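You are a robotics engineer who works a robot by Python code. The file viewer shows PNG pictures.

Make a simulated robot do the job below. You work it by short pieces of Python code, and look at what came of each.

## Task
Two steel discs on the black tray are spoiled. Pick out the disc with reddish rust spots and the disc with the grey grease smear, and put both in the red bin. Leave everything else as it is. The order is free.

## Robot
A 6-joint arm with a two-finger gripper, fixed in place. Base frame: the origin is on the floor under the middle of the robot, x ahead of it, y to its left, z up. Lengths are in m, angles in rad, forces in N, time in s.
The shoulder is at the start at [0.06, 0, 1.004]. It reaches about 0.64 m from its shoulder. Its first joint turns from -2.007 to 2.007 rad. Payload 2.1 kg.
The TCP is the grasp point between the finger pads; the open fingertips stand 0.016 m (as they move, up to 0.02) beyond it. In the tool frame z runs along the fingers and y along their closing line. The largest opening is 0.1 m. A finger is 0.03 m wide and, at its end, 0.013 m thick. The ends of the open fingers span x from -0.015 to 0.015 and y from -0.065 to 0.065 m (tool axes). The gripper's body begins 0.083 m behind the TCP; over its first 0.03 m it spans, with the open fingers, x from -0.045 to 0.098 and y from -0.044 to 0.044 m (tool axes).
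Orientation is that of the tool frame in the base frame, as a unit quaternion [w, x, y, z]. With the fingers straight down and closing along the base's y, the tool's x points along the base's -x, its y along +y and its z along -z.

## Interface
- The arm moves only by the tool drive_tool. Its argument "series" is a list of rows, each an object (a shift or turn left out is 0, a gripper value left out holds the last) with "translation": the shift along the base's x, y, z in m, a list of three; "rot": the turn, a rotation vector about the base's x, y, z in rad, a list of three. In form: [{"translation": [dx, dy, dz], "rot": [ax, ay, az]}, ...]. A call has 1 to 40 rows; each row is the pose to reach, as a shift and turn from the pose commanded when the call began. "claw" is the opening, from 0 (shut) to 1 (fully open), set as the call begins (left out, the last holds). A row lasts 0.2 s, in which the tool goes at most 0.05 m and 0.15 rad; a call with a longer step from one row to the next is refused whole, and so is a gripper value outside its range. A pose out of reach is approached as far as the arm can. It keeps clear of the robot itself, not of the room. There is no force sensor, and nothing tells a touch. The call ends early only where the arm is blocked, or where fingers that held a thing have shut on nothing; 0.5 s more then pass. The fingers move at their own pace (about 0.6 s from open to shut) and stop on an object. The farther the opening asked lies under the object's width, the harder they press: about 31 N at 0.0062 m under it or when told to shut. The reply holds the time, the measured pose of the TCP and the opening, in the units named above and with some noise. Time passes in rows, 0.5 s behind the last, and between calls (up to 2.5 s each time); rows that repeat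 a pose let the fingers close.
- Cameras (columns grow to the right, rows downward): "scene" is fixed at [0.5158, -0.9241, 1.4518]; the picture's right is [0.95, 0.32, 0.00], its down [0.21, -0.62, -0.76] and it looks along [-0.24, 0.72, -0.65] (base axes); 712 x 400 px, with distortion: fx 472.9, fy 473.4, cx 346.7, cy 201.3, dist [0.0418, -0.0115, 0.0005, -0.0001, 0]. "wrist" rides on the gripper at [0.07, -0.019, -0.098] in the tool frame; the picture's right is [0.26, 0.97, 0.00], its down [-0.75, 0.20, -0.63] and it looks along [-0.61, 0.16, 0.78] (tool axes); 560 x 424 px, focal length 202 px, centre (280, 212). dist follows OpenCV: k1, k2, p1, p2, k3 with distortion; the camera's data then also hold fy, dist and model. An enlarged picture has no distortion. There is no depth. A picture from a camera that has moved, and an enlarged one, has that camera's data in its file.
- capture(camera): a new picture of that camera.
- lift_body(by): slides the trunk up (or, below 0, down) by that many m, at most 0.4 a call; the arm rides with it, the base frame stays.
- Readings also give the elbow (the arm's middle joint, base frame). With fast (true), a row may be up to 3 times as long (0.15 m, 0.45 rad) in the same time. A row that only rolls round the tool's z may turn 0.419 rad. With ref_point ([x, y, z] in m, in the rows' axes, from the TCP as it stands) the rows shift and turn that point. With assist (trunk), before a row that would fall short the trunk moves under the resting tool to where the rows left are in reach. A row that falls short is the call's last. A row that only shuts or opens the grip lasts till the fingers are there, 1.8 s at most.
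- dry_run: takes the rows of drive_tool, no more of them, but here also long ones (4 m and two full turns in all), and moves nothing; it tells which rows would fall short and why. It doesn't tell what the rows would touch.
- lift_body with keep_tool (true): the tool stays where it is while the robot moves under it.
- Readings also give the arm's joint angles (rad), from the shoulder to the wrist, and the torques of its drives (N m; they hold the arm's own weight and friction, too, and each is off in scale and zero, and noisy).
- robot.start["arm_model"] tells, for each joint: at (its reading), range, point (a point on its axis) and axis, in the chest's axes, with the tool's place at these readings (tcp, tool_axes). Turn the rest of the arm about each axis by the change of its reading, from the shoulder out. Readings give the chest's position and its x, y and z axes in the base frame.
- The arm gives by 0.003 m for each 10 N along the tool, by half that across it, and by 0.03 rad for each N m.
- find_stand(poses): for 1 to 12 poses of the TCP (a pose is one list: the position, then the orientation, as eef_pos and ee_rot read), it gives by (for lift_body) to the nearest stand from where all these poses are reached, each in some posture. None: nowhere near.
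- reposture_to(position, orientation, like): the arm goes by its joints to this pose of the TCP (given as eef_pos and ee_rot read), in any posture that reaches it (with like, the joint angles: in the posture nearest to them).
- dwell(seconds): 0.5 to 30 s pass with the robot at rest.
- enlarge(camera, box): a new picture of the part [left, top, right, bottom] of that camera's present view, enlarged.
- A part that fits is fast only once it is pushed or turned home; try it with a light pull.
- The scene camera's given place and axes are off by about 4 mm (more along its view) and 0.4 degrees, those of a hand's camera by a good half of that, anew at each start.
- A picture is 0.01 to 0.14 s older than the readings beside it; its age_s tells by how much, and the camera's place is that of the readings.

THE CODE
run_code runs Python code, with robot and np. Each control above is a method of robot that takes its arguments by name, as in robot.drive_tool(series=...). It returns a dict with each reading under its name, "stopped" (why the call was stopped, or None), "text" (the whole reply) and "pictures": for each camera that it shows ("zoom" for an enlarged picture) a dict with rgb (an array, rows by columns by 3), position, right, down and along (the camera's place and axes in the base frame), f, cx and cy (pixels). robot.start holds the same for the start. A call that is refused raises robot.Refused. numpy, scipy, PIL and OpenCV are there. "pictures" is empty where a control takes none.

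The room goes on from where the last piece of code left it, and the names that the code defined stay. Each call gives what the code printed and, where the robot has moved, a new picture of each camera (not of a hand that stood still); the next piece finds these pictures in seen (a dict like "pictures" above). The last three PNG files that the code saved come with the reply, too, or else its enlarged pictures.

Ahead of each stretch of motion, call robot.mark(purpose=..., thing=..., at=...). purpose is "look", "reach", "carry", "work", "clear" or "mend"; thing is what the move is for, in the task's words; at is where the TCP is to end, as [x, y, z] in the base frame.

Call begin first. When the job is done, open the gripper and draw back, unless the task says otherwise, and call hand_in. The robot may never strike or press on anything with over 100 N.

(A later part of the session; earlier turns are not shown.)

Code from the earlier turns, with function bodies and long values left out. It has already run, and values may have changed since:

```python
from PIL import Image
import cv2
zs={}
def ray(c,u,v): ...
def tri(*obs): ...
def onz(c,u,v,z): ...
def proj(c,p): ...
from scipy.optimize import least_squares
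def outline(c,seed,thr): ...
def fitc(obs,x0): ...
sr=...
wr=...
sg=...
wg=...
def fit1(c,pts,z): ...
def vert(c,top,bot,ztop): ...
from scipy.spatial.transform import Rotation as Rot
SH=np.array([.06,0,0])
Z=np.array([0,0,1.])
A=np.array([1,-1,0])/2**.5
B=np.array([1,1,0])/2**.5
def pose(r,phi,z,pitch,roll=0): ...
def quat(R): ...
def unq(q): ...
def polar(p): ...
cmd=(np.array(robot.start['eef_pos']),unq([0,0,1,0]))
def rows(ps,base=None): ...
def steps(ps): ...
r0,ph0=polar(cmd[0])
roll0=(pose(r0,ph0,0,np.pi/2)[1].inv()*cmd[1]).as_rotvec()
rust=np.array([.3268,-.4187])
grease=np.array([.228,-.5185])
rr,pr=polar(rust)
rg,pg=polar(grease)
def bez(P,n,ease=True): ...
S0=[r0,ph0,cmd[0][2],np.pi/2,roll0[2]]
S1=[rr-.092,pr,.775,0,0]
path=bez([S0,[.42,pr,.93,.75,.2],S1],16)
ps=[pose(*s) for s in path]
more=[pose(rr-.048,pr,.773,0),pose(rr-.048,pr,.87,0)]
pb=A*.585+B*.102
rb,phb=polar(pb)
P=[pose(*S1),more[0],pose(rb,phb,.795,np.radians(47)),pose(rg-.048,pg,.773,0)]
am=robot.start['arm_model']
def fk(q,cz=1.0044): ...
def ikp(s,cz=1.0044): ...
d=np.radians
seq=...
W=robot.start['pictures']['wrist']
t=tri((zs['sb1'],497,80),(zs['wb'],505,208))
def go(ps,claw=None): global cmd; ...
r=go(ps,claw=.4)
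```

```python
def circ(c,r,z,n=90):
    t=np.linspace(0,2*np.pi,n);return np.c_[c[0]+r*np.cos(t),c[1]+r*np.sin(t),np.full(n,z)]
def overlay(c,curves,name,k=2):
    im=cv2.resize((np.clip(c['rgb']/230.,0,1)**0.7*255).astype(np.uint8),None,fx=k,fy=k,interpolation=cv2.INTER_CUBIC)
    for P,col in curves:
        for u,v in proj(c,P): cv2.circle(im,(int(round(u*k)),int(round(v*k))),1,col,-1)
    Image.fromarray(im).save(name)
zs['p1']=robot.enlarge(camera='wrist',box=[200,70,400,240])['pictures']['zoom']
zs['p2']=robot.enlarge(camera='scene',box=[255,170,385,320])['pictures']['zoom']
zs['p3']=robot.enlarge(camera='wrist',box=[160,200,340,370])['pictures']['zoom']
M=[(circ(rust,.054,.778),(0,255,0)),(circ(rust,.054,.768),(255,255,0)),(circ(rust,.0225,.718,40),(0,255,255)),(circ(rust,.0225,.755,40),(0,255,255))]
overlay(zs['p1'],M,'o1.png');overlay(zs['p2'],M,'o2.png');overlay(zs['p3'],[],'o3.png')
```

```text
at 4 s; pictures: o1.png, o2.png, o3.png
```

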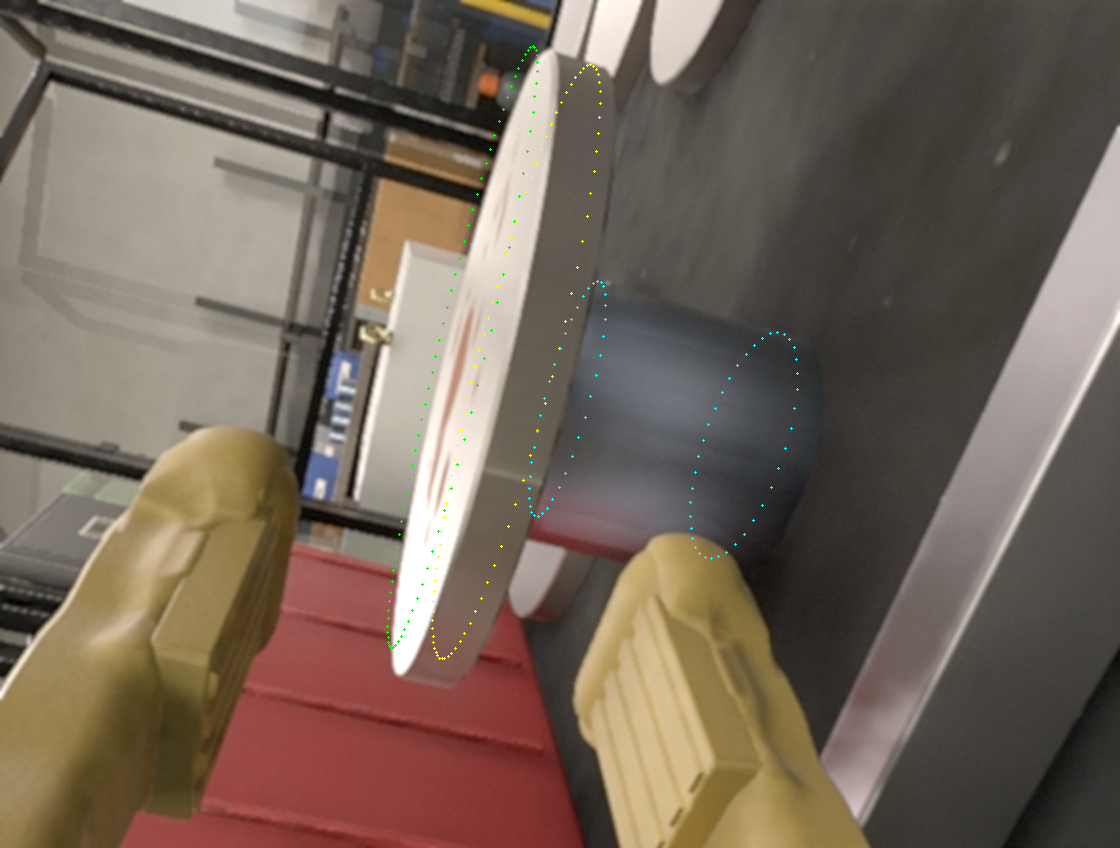

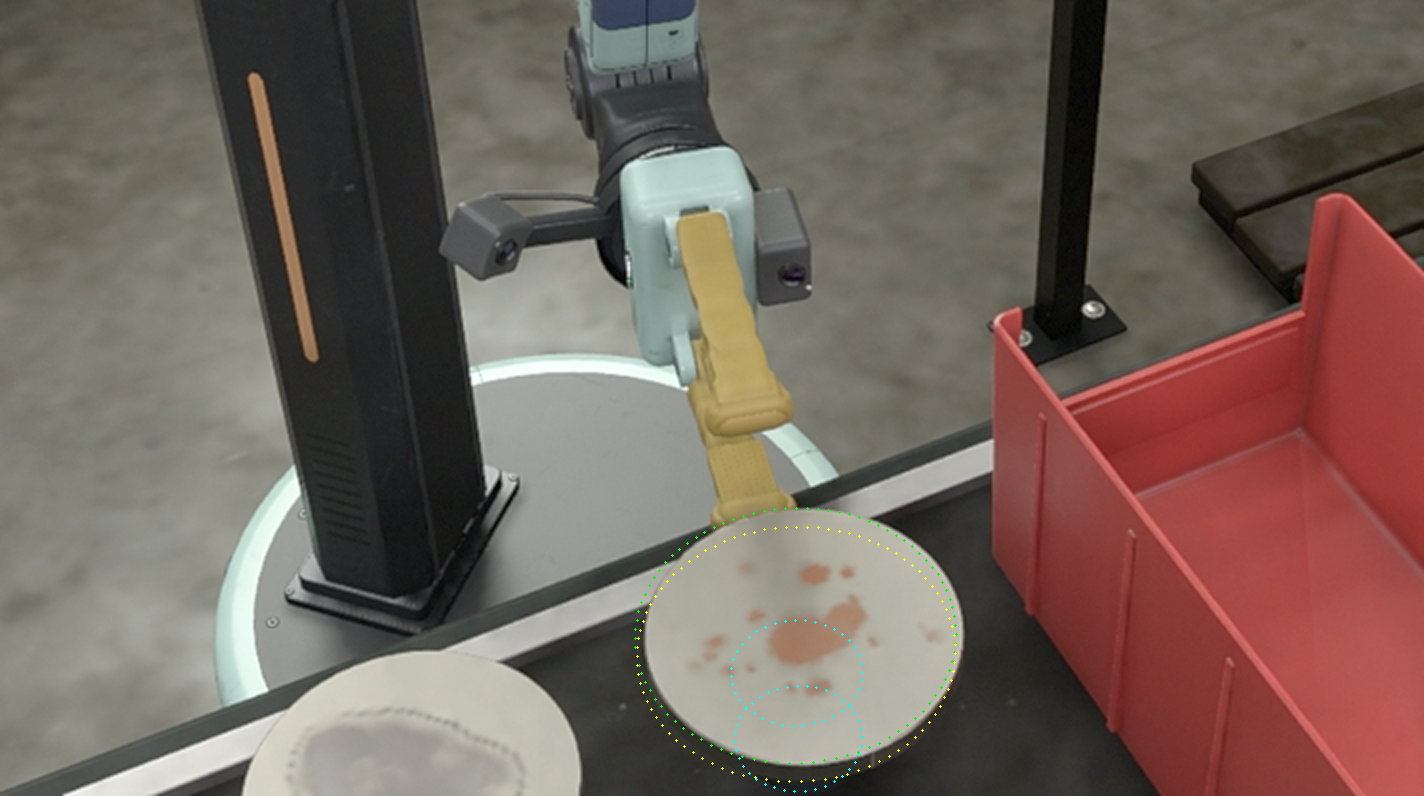

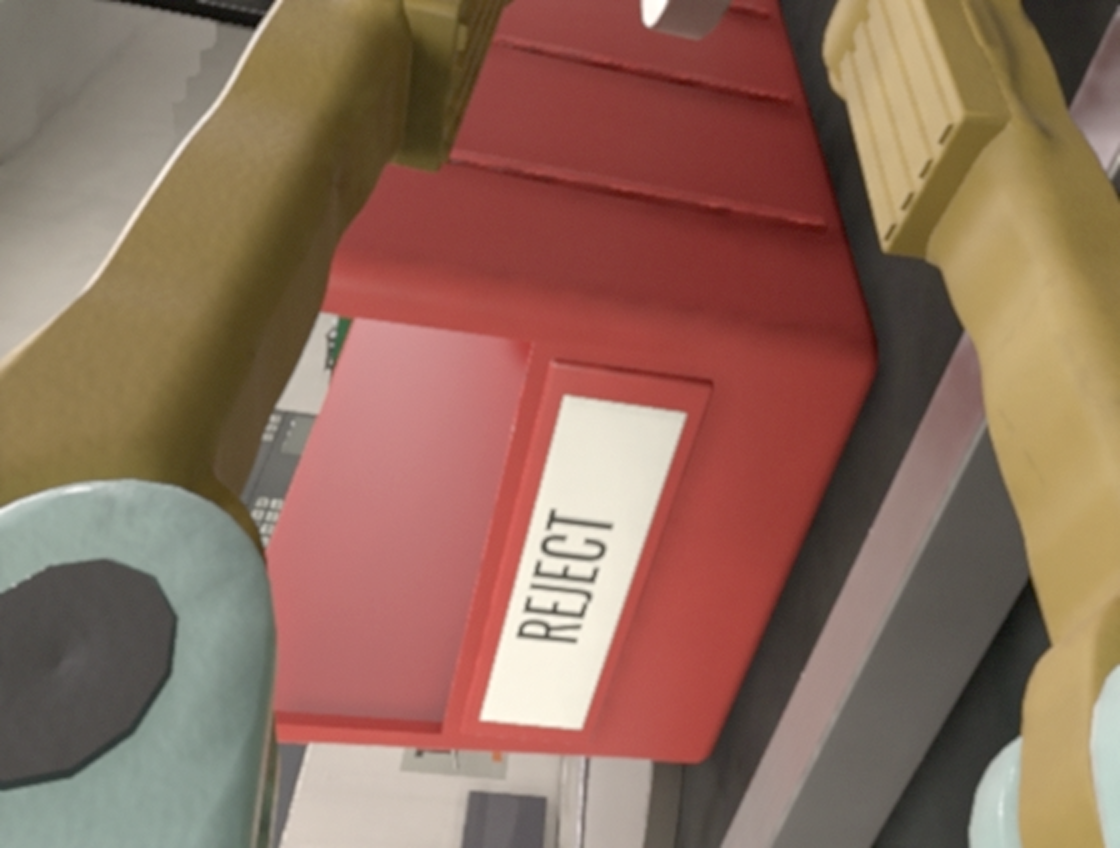

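```python
T0=(np.array(robot.start['eef_pos']),unq(robot.start['ee_rot']));T1=(np.array(r['eef_pos']),unq(r['ee_rot']))
def pert(c,x):
    Rm=np.c_[c['right'],c['down'],c['along']];R2=Rm@Rot.from_rotvec(x[3:6]).as_matrix()
    o=dict(c);o['position']=c['position']+Rm@x[:3];o['right'],o['down'],o['along']=R2.T;return o
def cdist(c,P,pts):
    Q=proj(c,P);out=[]
    a=Q[:-1];e=Q[1:]-a
    for p in pts:
        t=np.clip(((p-a)*e).sum(1)/(e*e).sum(1),0,1);dd=p-a-t[:,None]*e;i=np.argmin((dd*dd).sum(1))
        out.append(np.sign(e[i,0]*dd[i,1]-e[i,1]*dd[i,0])*np.linalg.norm(dd[i]))
    return np.array(out)
top1=np.array([(555,55),(548,150),(525,300),(485,467),(440,600),(403,676),(530,65),(495,160),(455,300),(420,460),(393,640)])/2
bot1=np.array([(612,80),(606,220),(575,370),(540,485),(500,610),(460,682)])/2
ped1=np.array([(812,345),(823,400),(808,480),(775,550)])/2
def res(x):
    s=x[:6];w=x[6:12];cr=x[12:14];cg=x[14:16];R_,zt,th,pr_,zm=x[16:21]
    S=lambda k:pert(zs[k],s);Wc=lambda k:pert(zs[k],w)
    o=[s[:3]/[.004,.004,.006],s[3:]/.007,w[:3]/.0025,w[3:]/.004]
    o+=[cdist(S('sr'),circ(cr,R_,zt,200),sr)/3,cdist(Wc('wr'),circ(cr,R_,zt,200),wr)/4,cdist(S('sg'),circ(cg,R_,zt,200),sg)/3,cdist(Wc('wg'),circ(cg,R_,zt,200),wg)/4]
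    o+=[cdist(Wc('p1'),circ(cr,R_,zt,200),top1)/1.5,cdist(Wc('p1'),circ(cr,R_,zt-th,200),bot1)/1.5,cdist(Wc('p1'),circ(cr,pr_,zm,200),ped1)/2]
    o+=[cdist(S('sr'),circ(cr,pr_,zm,200),np.array([(295,323),(320,335),(345,338),(370,334),(393,321)]))/2]
    o+=[(proj(S('p2'),Wc('p1')['position'])[0]-[253.5,126])/3]
    return np.concatenate(o)
x0=np.r_[np.zeros(12),rust,grease,.054,.777,.01,.0225,.716]
o=least_squares(res,x0,x_scale=.003);X=o.x
print(X.round(4),np.sqrt((o.fun**2).mean()))
S=lambda c:pert(c,X[:6]);Wc=lambda c:pert(c,X[6:12])
M=[(circ(X[12:14],X[16],X[17]),(0,255,0)),(circ(X[12:14],X[16],X[17]-X[18]),(255,255,0)),(circ(X[12:14],X[19],X[20],40),(0,255,255)),(circ(X[12:14],X[19],.752,40),(0,255,255))]
overlay(Wc(zs['p1']),M,'o1.png')
print('bin',tri((S(zs['sb']),338,16),(Wc(zs['wb']),365,249)),tri((S(zs['sb']),193,68),(Wc(zs['wb']),251,106)),tri((S(zs['sb']),532,210),(Wc(zs['wb']),156,340)))
print('lip',tri((S(zs['p2']),1305/2,312/2),(Wc(zs['p3']),441/2,724/2)))
print('tip',T1[1].inv().apply(tri((S(zs['p2']),712/2,420/2),(Wc(zs['p1']),230/2,435/2))[0]-T1[0]))
```

```text
[-3.000e-03 -2.700e-03 -2.600e-03 -1.500e-03 -7.000e-04  8.000e-04
 -1.000e-04 -1.900e-03  3.100e-03 -6.000e-04  6.300e-03  5.700e-03
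  3.244e-01 -4.152e-01  2.260e-01 -5.146e-01  5.420e-02  7.744e-01
  9.200e-03  2.350e-02  7.142e-01] 0.6553961712551728
bin (array([ 0.4617, -0.2131,  0.8403]), [0.0008, 0.0008]) (array([ 0.3615, -0.3119,  0.8385]), [0.0012, 0.0012]) (array([ 0.6272, -0.3715,  0.8363]), [0.0006, 0.0006])
lip (array([ 0.4583, -0.2192,  0.7846]), [0.0, 0.0])
tip [ 0.01657635 -0.0315804   0.01478489]
at 4 s; pictures: o1.png
```

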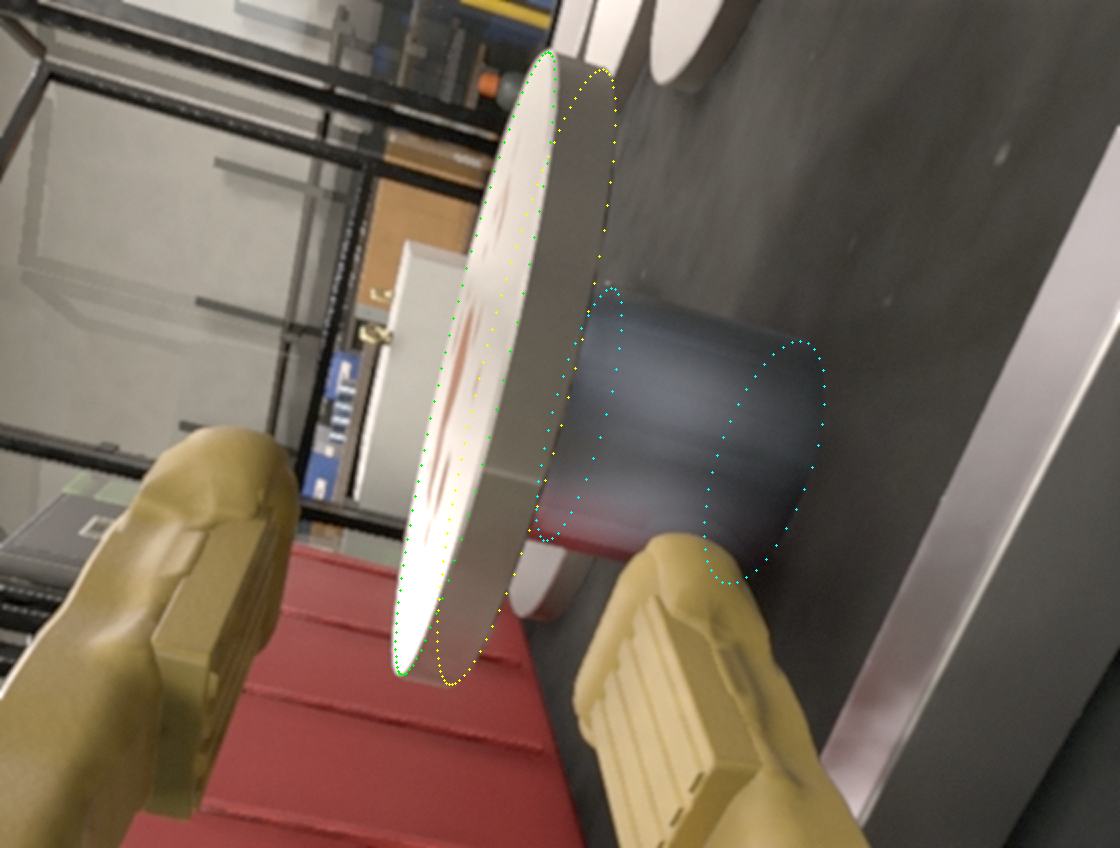

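```python
rust=X[12:14].copy();grease=X[14:16].copy();rr,pr=polar(rust);rg,pg=polar(grease)
G1=[rr-.0475,pr,.7705,0,0]
r=go([pose(*s) for s in bez([S1,[S1[0]+.012,pr,.7705,0,0],G1],4)])
r=go([cmd],claw=0)
zs['g1']=robot.enlarge(camera='wrist',box=[200,70,400,260])['pictures']['zoom']
overlay(Wc(zs['g1']),M,'o1.png')
```

```text
t: 5.0
eef_pos: [0.2979, -0.3746, 0.7712]
ee_rot: [-0.197, 0.198, -0.679, 0.679]
grip_width: 0.0395
joint angles: [1.002, 1.569, 0.0, 1.691, 0.003, -1.689, -1.571]
joint torques: [-0.78, -7.05, -0.2, -1.29, 0.06, -1.13, -0.03]
elbow: [0.18, -0.1848, 0.9784]
joints allow a turn about the tool's z of: [4.538, -1.396]
trunk travel left (down, up): [-0.639, 0.351]
chest position: [-0.0006, -0.0003, 1.0044]
chest axes: [[1.0, 0.0, 0.0001], [0.0, 1.0, 0.0], [-0.0001, 0.0, 1.0]]
err [-0.001   0.0005  0.0007] [-0.0004  0.0014 -0.001 ]
t: 5.8
eef_pos: [0.2993, -0.3761, 0.7692]
ee_rot: [-0.197, 0.198, -0.679, 0.679]
grip_width: 0.0099
joint angles: [1.002, 1.571, 0.0, 1.689, 0.003, -1.689, -1.571]
joint torques: [-0.55, -8.03, -0.28, -1.92, -0.01, -1.47, -0.01]
elbow: [0.1766, -0.1815, 0.9748]
joints allow a turn about the tool's z of: [4.538, -1.396]
trunk travel left (down, up): [-0.639, 0.351]
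chest position: [-0.0004, -0.0005, 1.0043]
chest axes: [[1.0, 0.0, -0.0002], [0.0, 1.0, 0.0002], [0.0002, -0.0002, 1.0]]
err [ 0.0004 -0.001  -0.0013] [-0.0004  0.0014 -0.001 ]
at 6 s; pictures: scene, wrist, o1.png
```

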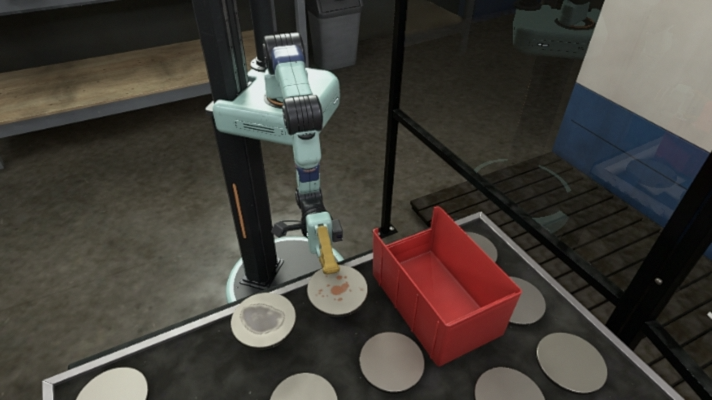

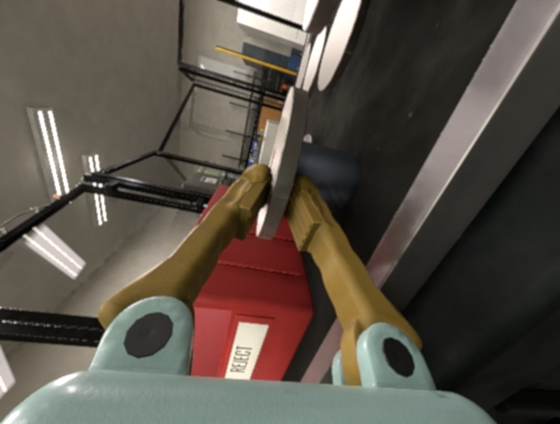

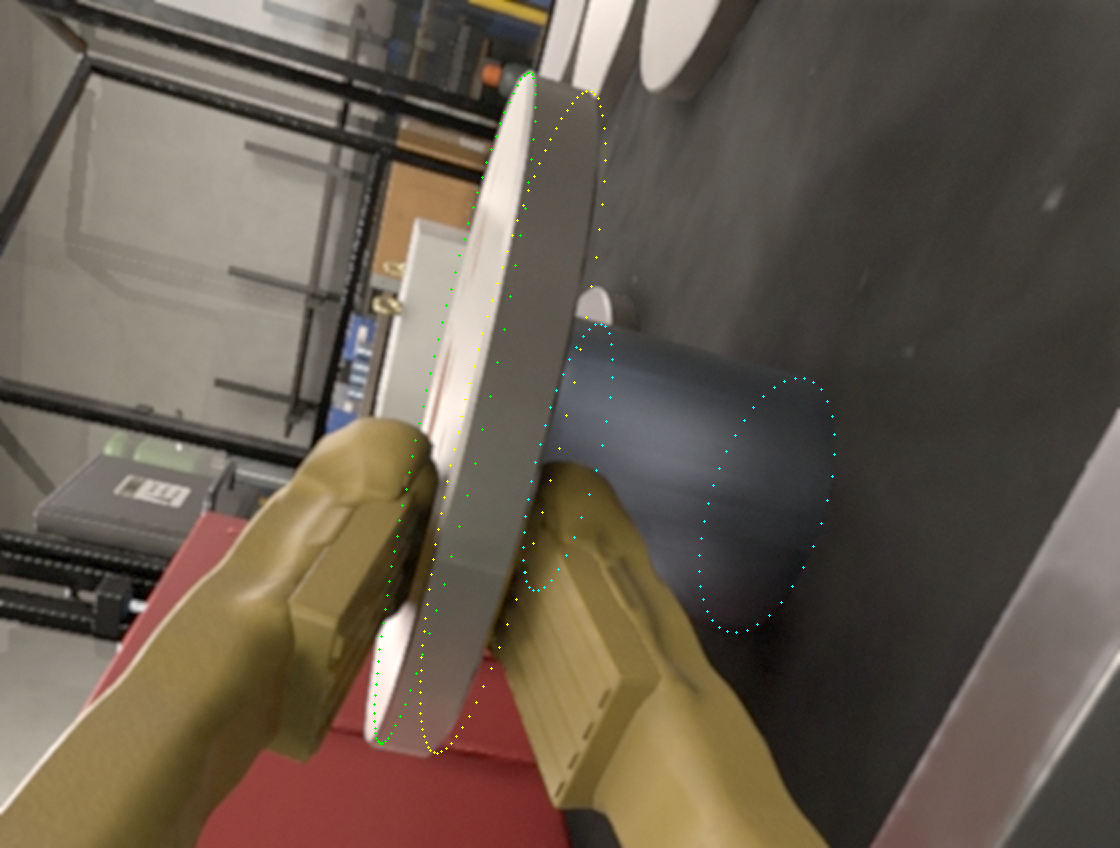

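```python
pb=A*.59+B*.104;rb,phb=polar(pb)
robot.mark(purpose='carry',thing='disc with reddish rust spots',at=[pb[0],pb[1],.795])
L1=[G1[0],pr,.80,0,0]
r=go([pose(*s) for s in bez([G1,L1],4)])
zs['g2']=robot.enlarge(camera='wrist',box=[200,70,400,260])['pictures']['zoom']
dz=r['eef_pos'][2]-.7692
M2=[(P+Z*dz,c) for P,c in M[:2]]+M[2:]
overlay(Wc(zs['g2']),M2,'o1.png')
```

```text
t: 7.1
eef_pos: [0.2981, -0.3758, 0.7991]
ee_rot: [0.196, -0.199, 0.683, -0.674]
grip_width: 0.0104
joint angles: [1.004, 1.426, 0.0, 1.847, 0.003, -1.691, -1.571]
joint torques: [-0.7, -11.56, -0.26, -3.02, 0.02, -3.09, 0.02]
elbow: [0.179, -0.1877, 1.0067]
joints allow a turn about the tool's z of: [4.538, -1.396]
trunk travel left (down, up): [-0.639, 0.351]
chest position: [0.0003, -0.0022, 1.0043]
chest axes: [[1.0, 0.0, -0.0009], [0.0, 1.0, 0.0011], [0.0009, -0.0011, 1.0]]
err [-0.0008 -0.0007 -0.0009] [ 0.011   0.0076 -0.0006]
at 7 s; pictures: scene, wrist, o1.png
```

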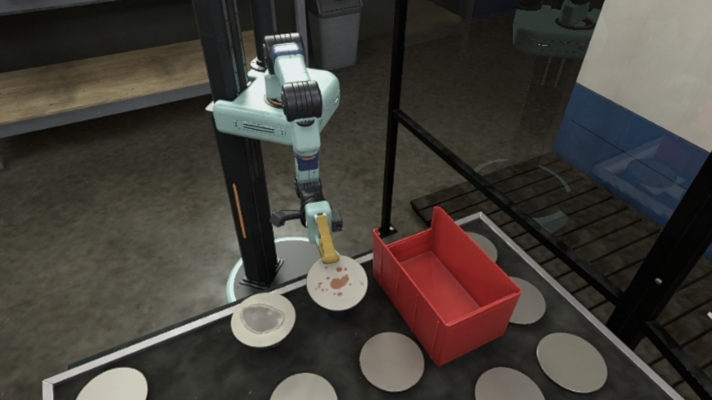

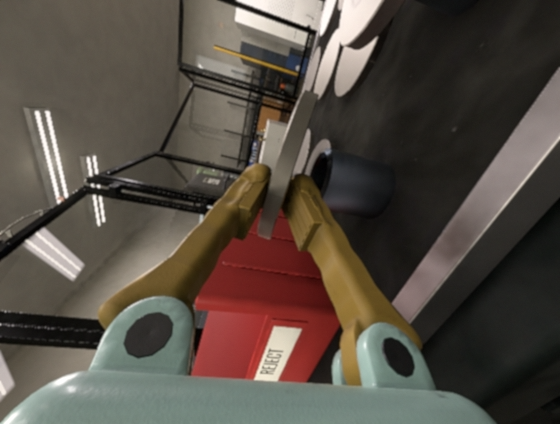

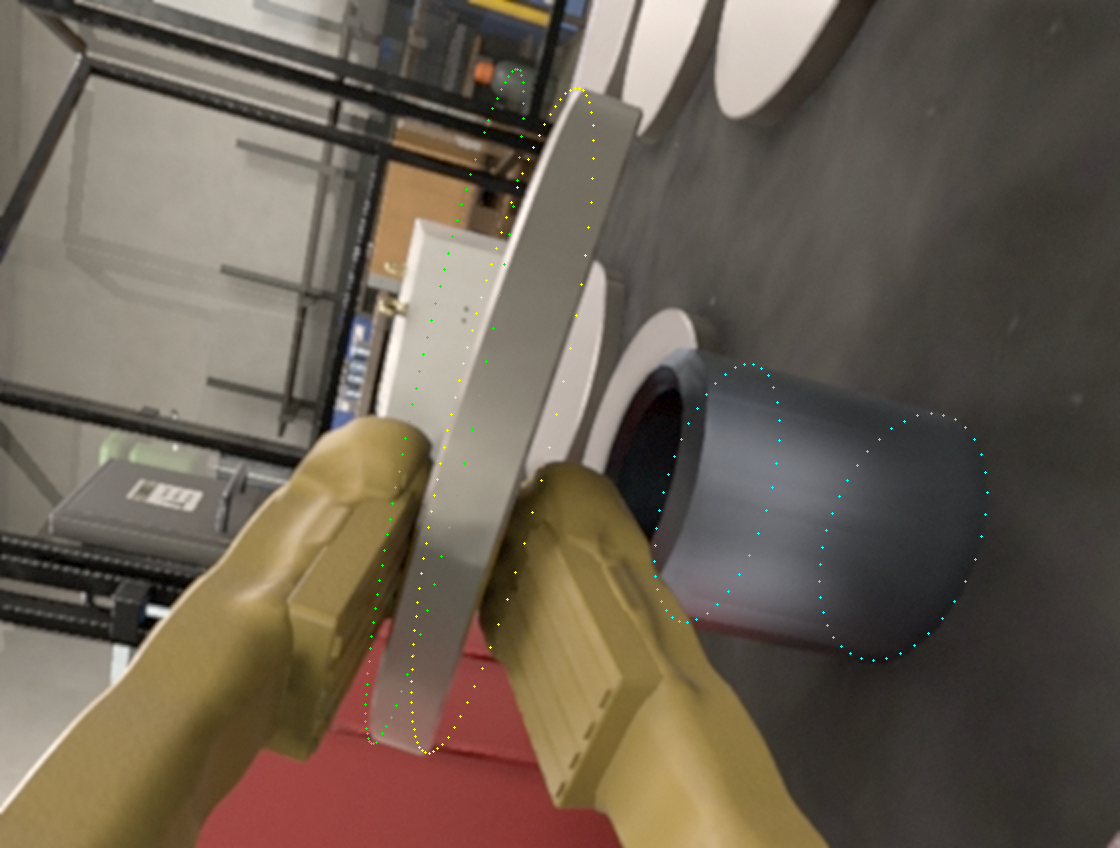

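```python
zs['g2s']=robot.enlarge(camera='scene',box=[290,240,385,325])['pictures']['zoom']
zs['g2b']=robot.enlarge(camera='wrist',box=[200,70,400,260])['pictures']['zoom']
RD=.0542;TH=.0095
def disc_tool(y,n=120):
    # y: cx,cy,cz,droop,roll  (tool frame; +y is down)
    t=np.linspace(0,2*np.pi,n);Rr=Rot.from_rotvec([-y[3],0,y[4]])
    return [Rr.apply(np.c_[RD*np.cos(t),np.full(n,h),RD*np.sin(t)])+y[:3] for h in (-TH/2,TH/2)]
def meas(r): return np.array(r['eef_pos']),unq(r['ee_rot'])
def world(T,P): return T[1].apply(P)+T[0]
T=meas(r)
tp=np.array([(578,90),(520,220),(470,360),(430,490),(395,630),(370,738),(540,150)])/2
bt=np.array([(641,112),(595,255),(540,420),(480,600),(425,752)])/2
def rs(y):
    a,b=disc_tool(y);c=Wc(zs['g2'])
    return np.r_[cdist(c,world(T,a),tp),cdist(c,world(T,b),bt),(y-[0,.005,.0475,.13,0])/[.003,.005,.003,.2,.03]]
Y=least_squares(rs,[0,.005,.0475,.13,0],x_scale=[.001,.001,.001,.02,.02]).x;print(Y.round(4))
def showdisc(c,T,Y,name):
    a,b=disc_tool(Y);overlay(c,[(world(T,a),(0,255,0)),(world(T,b),(255,255,0))],name)
showdisc(Wc(zs['g2b']),T,Y,'o1.png');showdisc(S(zs['g2s']),T,Y,'o2.png')
```

```text
[ 2.000e-04  6.100e-03  4.560e-02  1.888e-01 -1.000e-04]
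at 7 s; pictures: o1.png, o2.png
```

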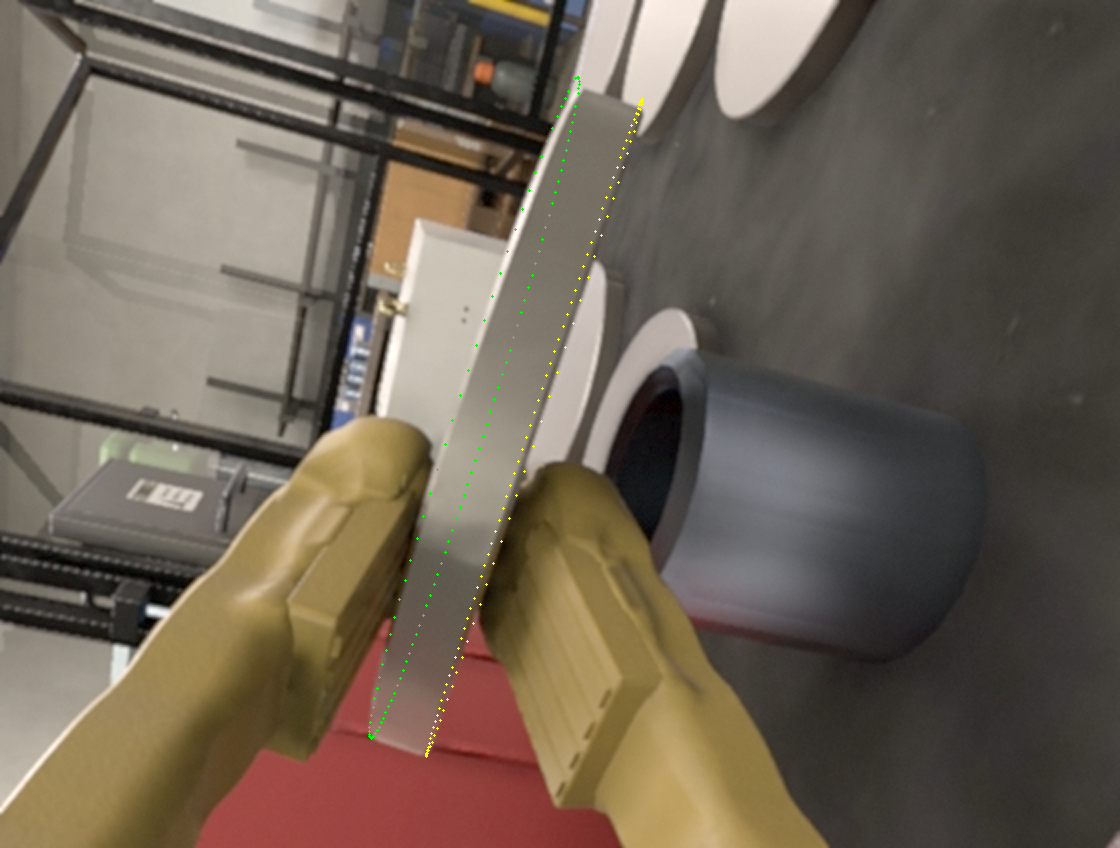

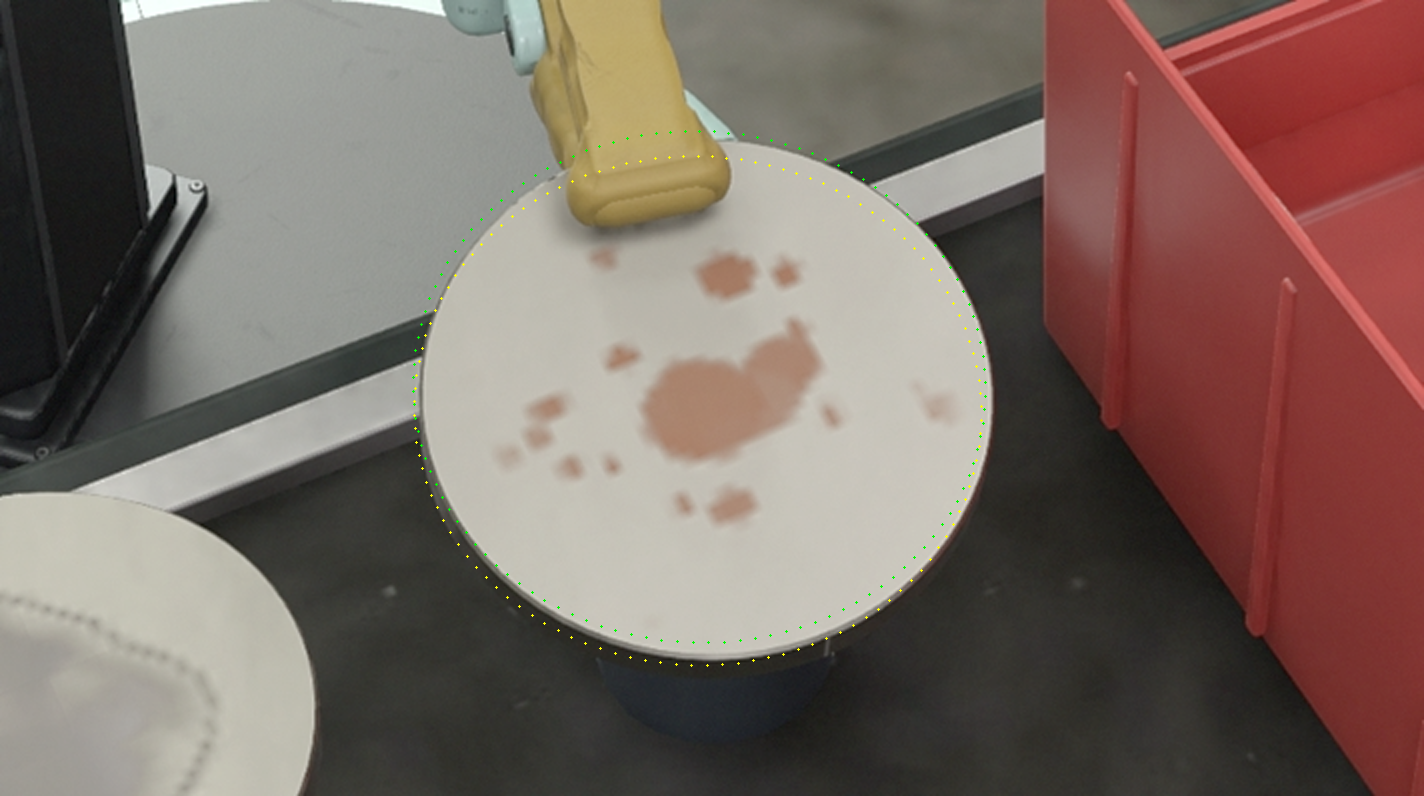

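```python
from scipy.interpolate import BSpline
Y=np.array([0,.007,.048,.185,0])
def spl(P,n,ease=.8):
    P=np.array(P,float);k=min(3,len(P)-1)
    t=np.r_[[0]*k,np.linspace(0,1,len(P)-k+1),[1]*k];f=BSpline(t,P,k)
    u=np.linspace(0,1,600);Q=f(u);L=np.r_[0,np.cumsum(np.linalg.norm(np.diff(Q,axis=0)*[1,.5,1,.15,.1],axis=1))]
    s=np.arange(1,n+1)/n;s=(1-ease)*s+ease*(3*s*s-2*s**3)
    return list(f(np.interp(s*L[-1],L,u)))
def ab(P): P=np.atleast_2d(P);return np.c_[P@A,P@B,P[:,2]]
print(ab(np.array([[.4617,-.2131,.84],[.3615,-.3119,.84],[.6272,-.3715,.84],onz(S(zs['sb']),360,293,.838)])).round(4))
boxes={'R':([.474,.031,.714],[.709,.040,.84]),'L':([.474,.173,.714],[.709,.182,.84]),'back':([.698,.031,.714],[.709,.182,.84]),'lip':([.473,.031,.714],[.484,.182,.785]),'fR':([.473,.031,.714],[.483,.048,.84]),'fL':([.473,.164,.714],[.483,.182,.84]),'floor':([.43,-.5,.6],[1,.34,.718])}
def grid(lo,hi,n=5): return np.array(np.meshgrid(*[np.linspace(a,b,n) for a,b in zip(lo,hi)])).reshape(3,-1).T
def hand(w):
    o={'body':grid([-.025,-.044,-.14],[.025,.044,-.083]),'cam2':grid([-.045,-.02,-.125],[-.02,.02,-.085]),'cam':grid([.025,-.04,-.13],[.098,0.002,-.083],9)}
    F=[]
    for t in np.linspace(0,1,12):
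        z=-.083+t*.103;y=(1-t)*.044+t*(w/2+.015)
        F+=[[x,s*y,z] for x in(-.016,.016) for s in(-1,1)]
    o['fing']=np.array(F);return o
def clear(path,w,Y=None):
    parts=hand(w)
    if Y is not None: parts['disc']=np.vstack(disc_tool(Y,40))
    for k,P in parts.items():
        best={}
        for i,s in enumerate(path):
            Q=ab(world(pose(*s),P))
            for n,(lo,hi) in boxes.items():
                dd=np.linalg.norm(np.maximum(0,np.maximum(lo-Q,Q-hi)),axis=1).min()
                if dd<best.get(n,(9,))[0]: best[n]=(round(float(dd),3),i)
        print(k,{n:v for n,v in best.items() if v[0]<.04})
pb=A*.602+B*.103;rb,phb=polar(pb)
H1=[rb,phb,.83,d(40),0]
CP=[L1,[L1[0],pr,.87,0,0],[L1[0],pr+.02,.90,0,0],[.47,phb-.1,.90,d(3),0],[.51,phb,.895,d(12),0],[rb-.005,phb,.87,d(33),0],H1]
clear(spl(CP,100),.01,Y)
path=spl(CP,26);ps=[pose(*s) for s in path];print(steps(ps))
print(robot.dry_run(series=rows(ps+[pose(rb,phb,.795,d(40))]))['text'])
print(ikp(H1),ikp([rb,phb,.795,d(40)]))
clear([[rb,phb,.798,d(40)]],.1,Y)
```

```text
[[0.4772 0.1758 0.84  ]
 [0.4762 0.0351 0.84  ]
 [0.7062 0.1808 0.84  ]
 [0.7088 0.032  0.838 ]]
body {'R': (0.03, 99), 'fR': (0.031, 63)}
cam2 {}
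cam {}
fing {'R': (0.027, 55), 'fR': (0.027, 54)}
disc {'R': (0.01, 76), 'L': (0.012, 85), 'back': (0.025, 92), 'floor': (0.031, 99)}
(np.float64(0.018472501331545235), 0.07737475415126846)
every row is in reach
(array([ 0.678,  1.163,  0.   ,  1.023,  0.   ,  0.082, -1.571]), 0.0) (array([ 0.678,  1.28 ,  0.   ,  0.963,  0.   ,  0.027, -1.571]), 0.0)
body {'R': (0.025, 0), 'fR': (0.018, 0)}
cam2 {'L': (0.033, 0), 'fL': (0.035, 0)}
cam {'R': (0.01, 0)}
fing {'R': (0.037, 0), 'back': (0.038, 0), 'floor': (0.017, 0)}
disc {'R': (0.012, 0), 'L': (0.012, 0), 'back': (0.026, 0), 'floor': (0.0, 0)}
at 7 s; pictures: scene, wrist
```

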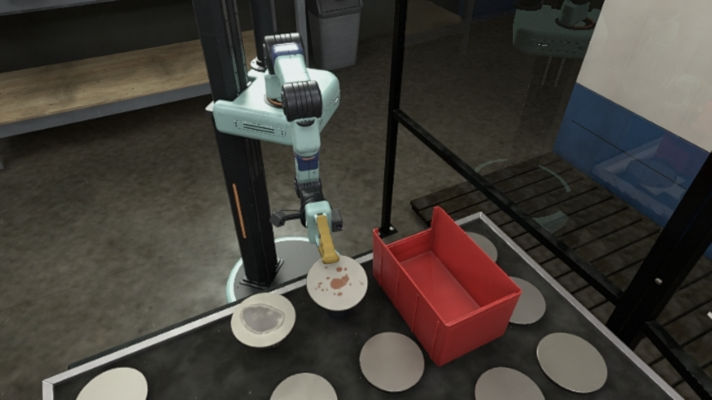

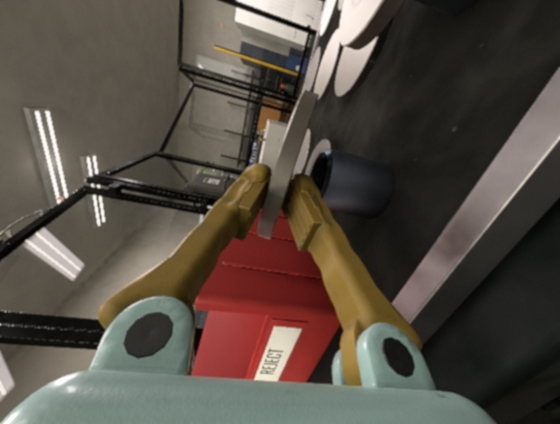

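```python
pb=A*.600+B*.103;rb,phb=polar(pb)
H1=[rb,phb,.83,d(41),0]
CP=[L1,[L1[0],pr,.87,0,0],[L1[0],pr+.02,.905,0,0],[.465,phb-.03,.905,d(3),0],[.51,phb,.895,d(12),0],[rb-.005,phb,.868,d(33),0],H1]
clear(spl(CP,100),.01,Y)
r=go([pose(*s) for s in spl(CP,27)])
T=meas(r)
zs['h1']=robot.enlarge(camera='wrist',box=[170,40,450,300])['pictures']['zoom']
zs['h1s']=robot.enlarge(camera='scene',box=[360,170,540,372])['pictures']['zoom']
showdisc(Wc(zs['h1']),T,Y,'o1.png');showdisc(S(zs['h1s']),T,Y,'o2.png')
```

```text
body {'R': (0.03, 99), 'fR': (0.033, 99)}
cam2 {}
cam {}
fing {'R': (0.033, 53), 'fR': (0.032, 55)}
disc {'R': (0.011, 77), 'L': (0.012, 85), 'back': (0.027, 86), 'floor': (0.03, 99)}
t: 13.7
eef_pos: [0.4982, -0.353, 0.8311]
ee_rot: [0.179, -0.394, 0.82, -0.374]
grip_width: 0.0107
joint angles: [0.675, 1.145, 0.0, 1.033, -0.014, 0.106, -1.557]
joint torques: [-0.54, -14.45, -0.34, -6.35, -0.1, -2.21, 0.04]
elbow: [0.2248, -0.1318, 1.0643]
joints allow a turn about the tool's z of: [4.712, -1.571]
trunk travel left (down, up): [-0.639, 0.351]
chest position: [0.0007, -0.002, 1.0043]
chest axes: [[1.0, 0.0, -0.0013], [0.0, 1.0, 0.0009], [0.0013, -0.0009, 1.0]]
err [ 0.0011 -0.0016  0.0011] [-0.0009  0.0007  0.0017]
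at 14 s; pictures: scene, wrist, o1.png, o2.png
```

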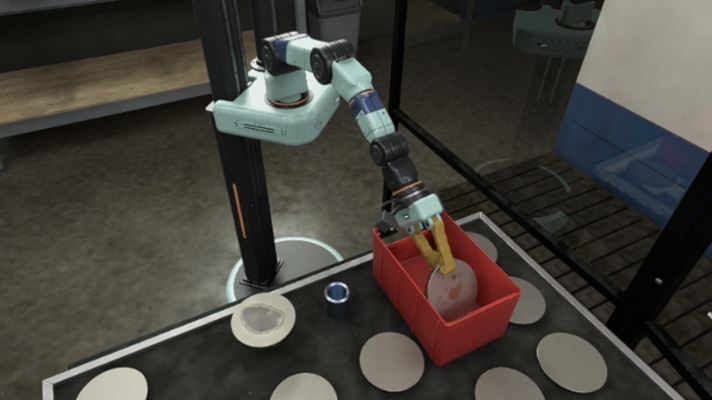

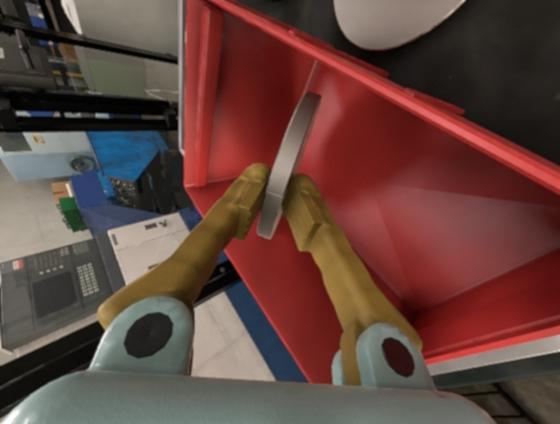

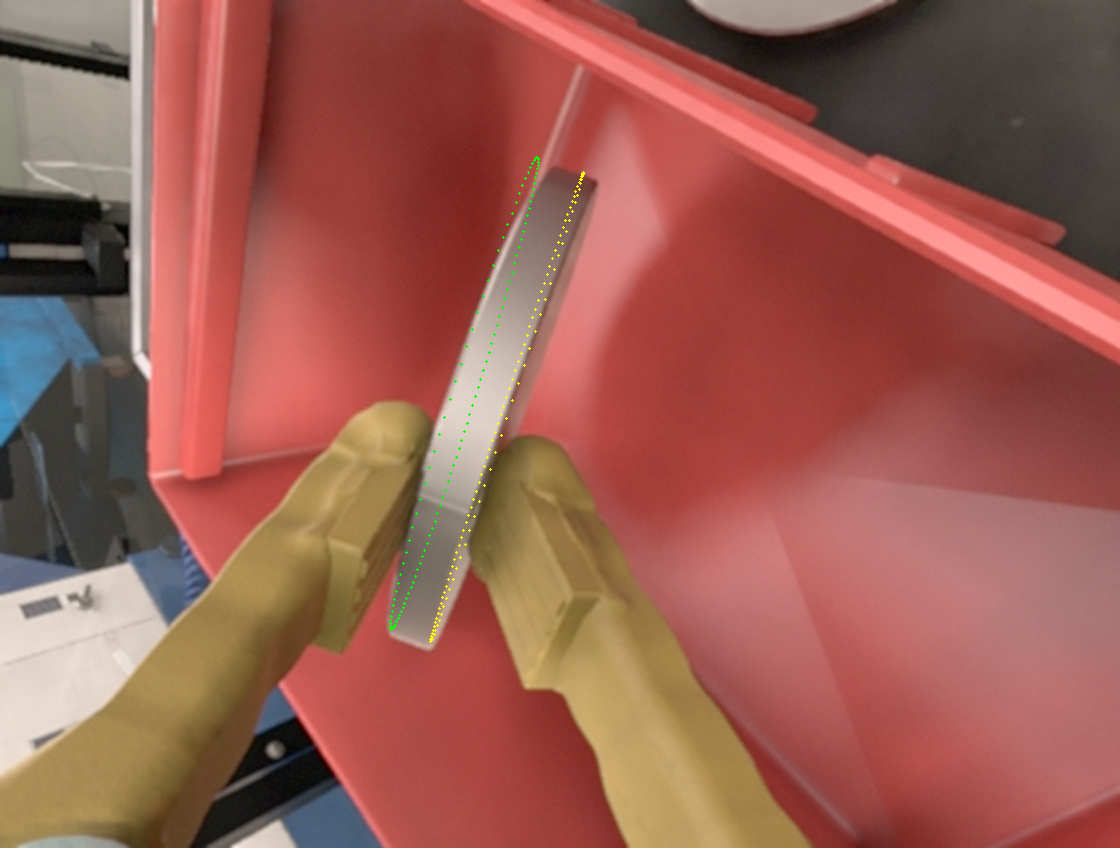

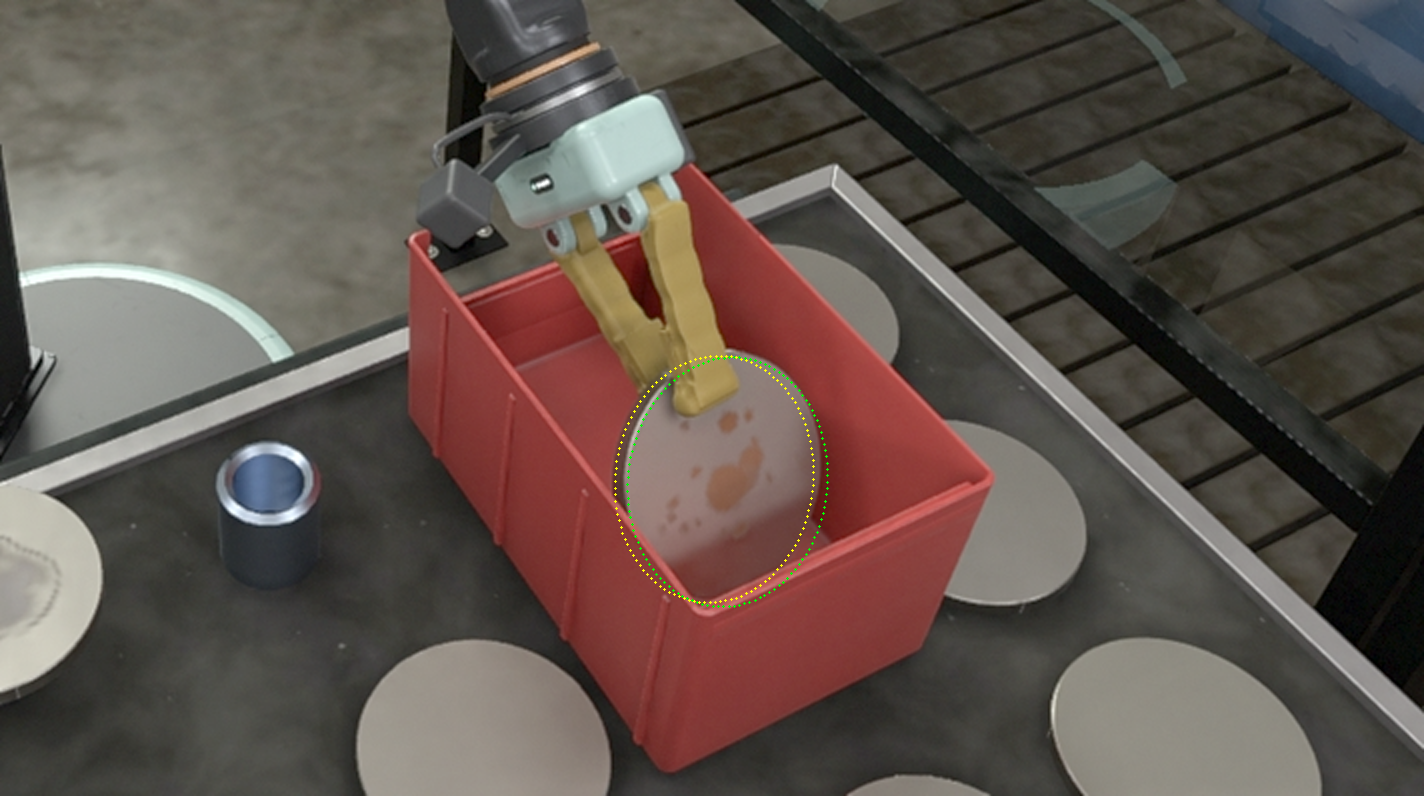

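```python
print('floor corner',tri((S(zs['p2']),1301/2,431/2),(Wc(seen['wrist']),408,316)))
tp=np.array([(556,168),(520,225),(470,345),(425,480),(390,630)])/2
bt=np.array([(597,183),(560,300),(520,430),(430,649),(462,570)])/2
def rs(y):
    a,b=disc_tool(y);c=Wc(zs['h1'])
    pa,pb_=proj(c,world(T,a)),proj(c,world(T,b))
    return np.r_[cdist(c,world(T,a),tp),cdist(c,world(T,b),bt),pa[:,1].min()-84,pb_[:,1].max()-324.5,(y-[0,.007,.048,.2,0])/[.003,.005,.003,.2,.03]]
Y=least_squares(rs,[0,.009,.048,.24,0],x_scale=[.001,.001,.001,.02,.02]).x;print(Y.round(4))
Q=ab(world(T,np.vstack(disc_tool(Y))));print(Q.min(0),Q.max(0))
```

```text
floor corner (array([ 0.4657, -0.2283,  0.7343]), [0.0031, 0.0031])
[-0.0007  0.0099  0.046   0.2481  0.0035]
[0.59475448 0.05199563 0.74621037] [0.66507541 0.160801   0.84064653]
at 14 s; pictures: none, as the robot has not moved
```

```python
for z in (.714,.718,.722,.73):
    print(z,'scene corner',ab(onz(S(zs['p2']),1301/2,431/2,z)).round(4),'w left edge',ab([onz(Wc(zs['h1']),u/2,v/2,z) for u,v in[(740,730),(855,835)]])[:,1].round(4),'w front',ab([onz(Wc(zs['h1']),u/2,v/2,z) for u,v in[(1000,845),(1115,795)]])[:,0].round(4),'w back',ab(onz(Wc(zs['h1']),580/2,70/2,z))[:,0].round(4),'w0 backcorner',ab(onz(Wc(zs['wb']),189,248,z)).round(4))
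```

```text
0.714 scene corner [[0.4786 0.1773 0.714 ]] w left edge [0.1804 0.1775] w front [0.4818 0.4811] w back [0.7099] w0 backcorner [[0.7071 0.177  0.714 ]]
0.718 scene corner [[0.4815 0.1748 0.718 ]] w left edge [0.1773 0.1744] w front [0.4831 0.4825] w back [0.7066] w0 backcorner [[0.7036 0.1748 0.718 ]]
0.722 scene corner [[0.4844 0.1723 0.722 ]] w left edge [0.1741 0.1714] w front [0.4845 0.4839] w back [0.7032] w0 backcorner [[0.7    0.1725 0.722 ]]
0.73 scene corner [[0.4902 0.1672 0.73  ]] w left edge [0.1678 0.1652] w front [0.4873 0.4867] w back [0.6966] w0 backcorner [[0.693 0.168 0.73 ]]
at 14 s; pictures: none, as the robot has not moved
```

```python
D1=[rb,phb,.7995,d(41),0]
r=go([pose(*s) for s in bez([H1,D1],5)])
robot.mark(purpose='clear',thing='disc with reddish rust spots',at=pose(rb-.04,phb,.88,d(35))[0].tolist())
r=go([cmd],claw=1)
zs['d1s']=robot.enlarge(camera='scene',box=[360,170,540,372])['pictures']['zoom']
```

```text
t: 15.0
eef_pos: [0.497, -0.3512, 0.8028]
ee_rot: [0.18, -0.393, 0.819, -0.378]
grip_width: 0.0102
joint angles: [0.677, 1.243, 0.0, 0.991, -0.012, 0.044, -1.56]
joint torques: [-0.13, -11.72, -0.42, -4.38, 0.04, -1.56, -0.05]
elbow: [0.2301, -0.1342, 1.0482]
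joints allow a turn about the tool's z of: [4.887, -1.571]
trunk travel left (down, up): [-0.639, 0.351]
chest position: [-0.0002, 0.0003, 1.0045]
chest axes: [[1.0, 0.0001, 0.0003], [-0.0001, 1.0, -0.0005], [-0.0003, 0.0005, 1.0]]
err [-0.0001  0.0002  0.0033] [-0.0071 -0.0052  0.0002]
t: 17.4
eef_pos: [0.4983, -0.3531, 0.7996]
ee_rot: [0.178, -0.393, 0.821, -0.374]
grip_width: 0.0999
joint angles: [0.679, 1.258, 0.0, 0.965, 0.016, 0.063, -1.588]
joint torques: [-0.44, -9.58, -0.28, -3.64, -0.1, -0.98, 0.02]
elbow: [0.2298, -0.135, 1.0452]
joints allow a turn about the tool's z of: [4.887, -1.571]
trunk travel left (down, up): [-0.639, 0.351]
chest position: [0.0002, -0.0001, 1.0044]
chest axes: [[1.0, 0.0, -0.0001], [0.0, 1.0, 0.0], [0.0001, 0.0, 1.0]]
err [ 0.0012 -0.0017  0.0001] [-0.0006  0.0019 -0.0015]
at 17 s; pictures: scene, wrist, 044_zoom.png
```

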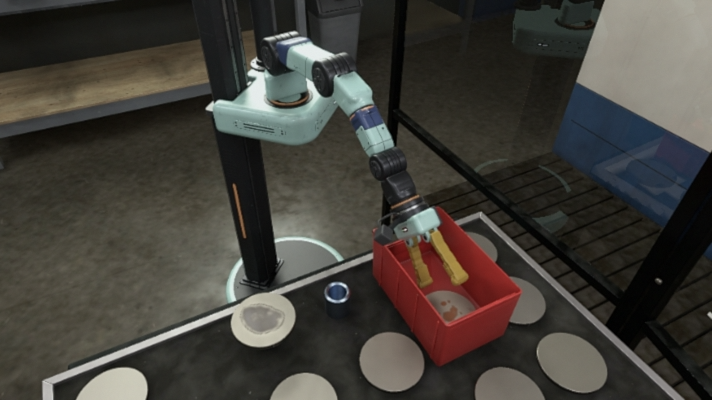

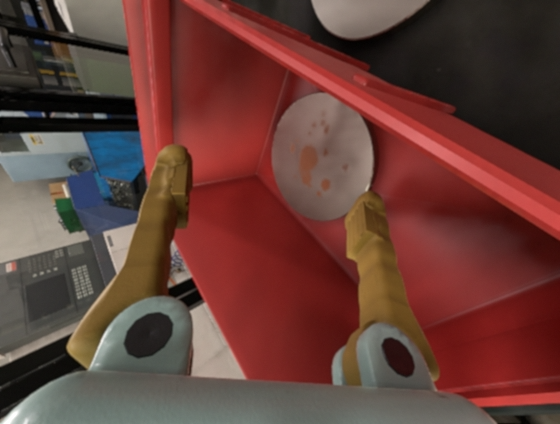

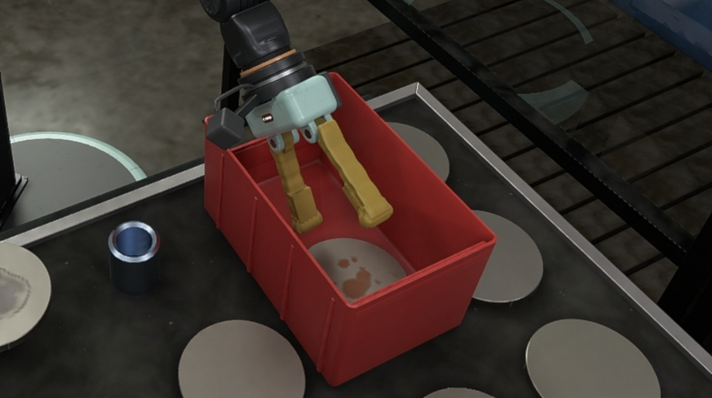

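```python
pts=np.array([(272,155),(285,112),(320,93),(355,110),(373,150),(362,197),(325,220),(290,205)],float)
c1=fit1(Wc(seen['wrist']),pts,.7275);print(c1,ab(np.r_[c1[0][:2],0]))
S2=[rg-.088,pg,.7715,0,0]
OP=[D1,[rb-.02,phb,.86,d(37),0],[rb-.05,phb,.915,d(26),0],[.48,phb-.2,.91,d(15),0],[S2[0],pg,.87,d(4),0],[S2[0]-.002,pg,.81,0,0],S2]
clear(spl(OP,100),.04);clear(spl(OP,100)[:35],.1)
Hh=np.vstack(list(hand(.04).values()));D=np.vstack([circ(grease,RD,.775),circ(grease,RD*.6,.775),circ(rust,.024,.765)])
print('to disc',min(np.linalg.norm(world(pose(*s),Hh)[:,None]-D[None],axis=2).min() for s in spl(OP,100)))
path=spl(OP,18,.7);ps=[pose(*s) for s in path];print(steps(ps));print(robot.dry_run(series=rows(ps))['text'])
```

```text
(array([ 0.5238, -0.3744,  0.054 ]), np.float64(0.0005)) [[0.63512331 0.10564175 0.        ]]
body {'R': (0.026, 2), 'fR': (0.019, 3)}
cam2 {'L': (0.034, 2), 'fL': (0.036, 0)}
cam {'R': (0.013, 0)}
fing {'R': (0.029, 35), 'fR': (0.033, 12), 'floor': (0.014, 99)}
body {'R': (0.026, 2), 'fR': (0.019, 3)}
cam2 {'L': (0.034, 2), 'fL': (0.036, 0)}
cam {'R': (0.013, 0)}
fing {'R': (0.007, 34), 'back': (0.039, 0), 'fR': (0.032, 34), 'floor': (0.02, 0)}
to disc 0.016753846645511362
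(np.float64(0.03472250499630092), 0.1004738915590544)
every row is in reach
at 17 s; pictures: scene, wrist
```

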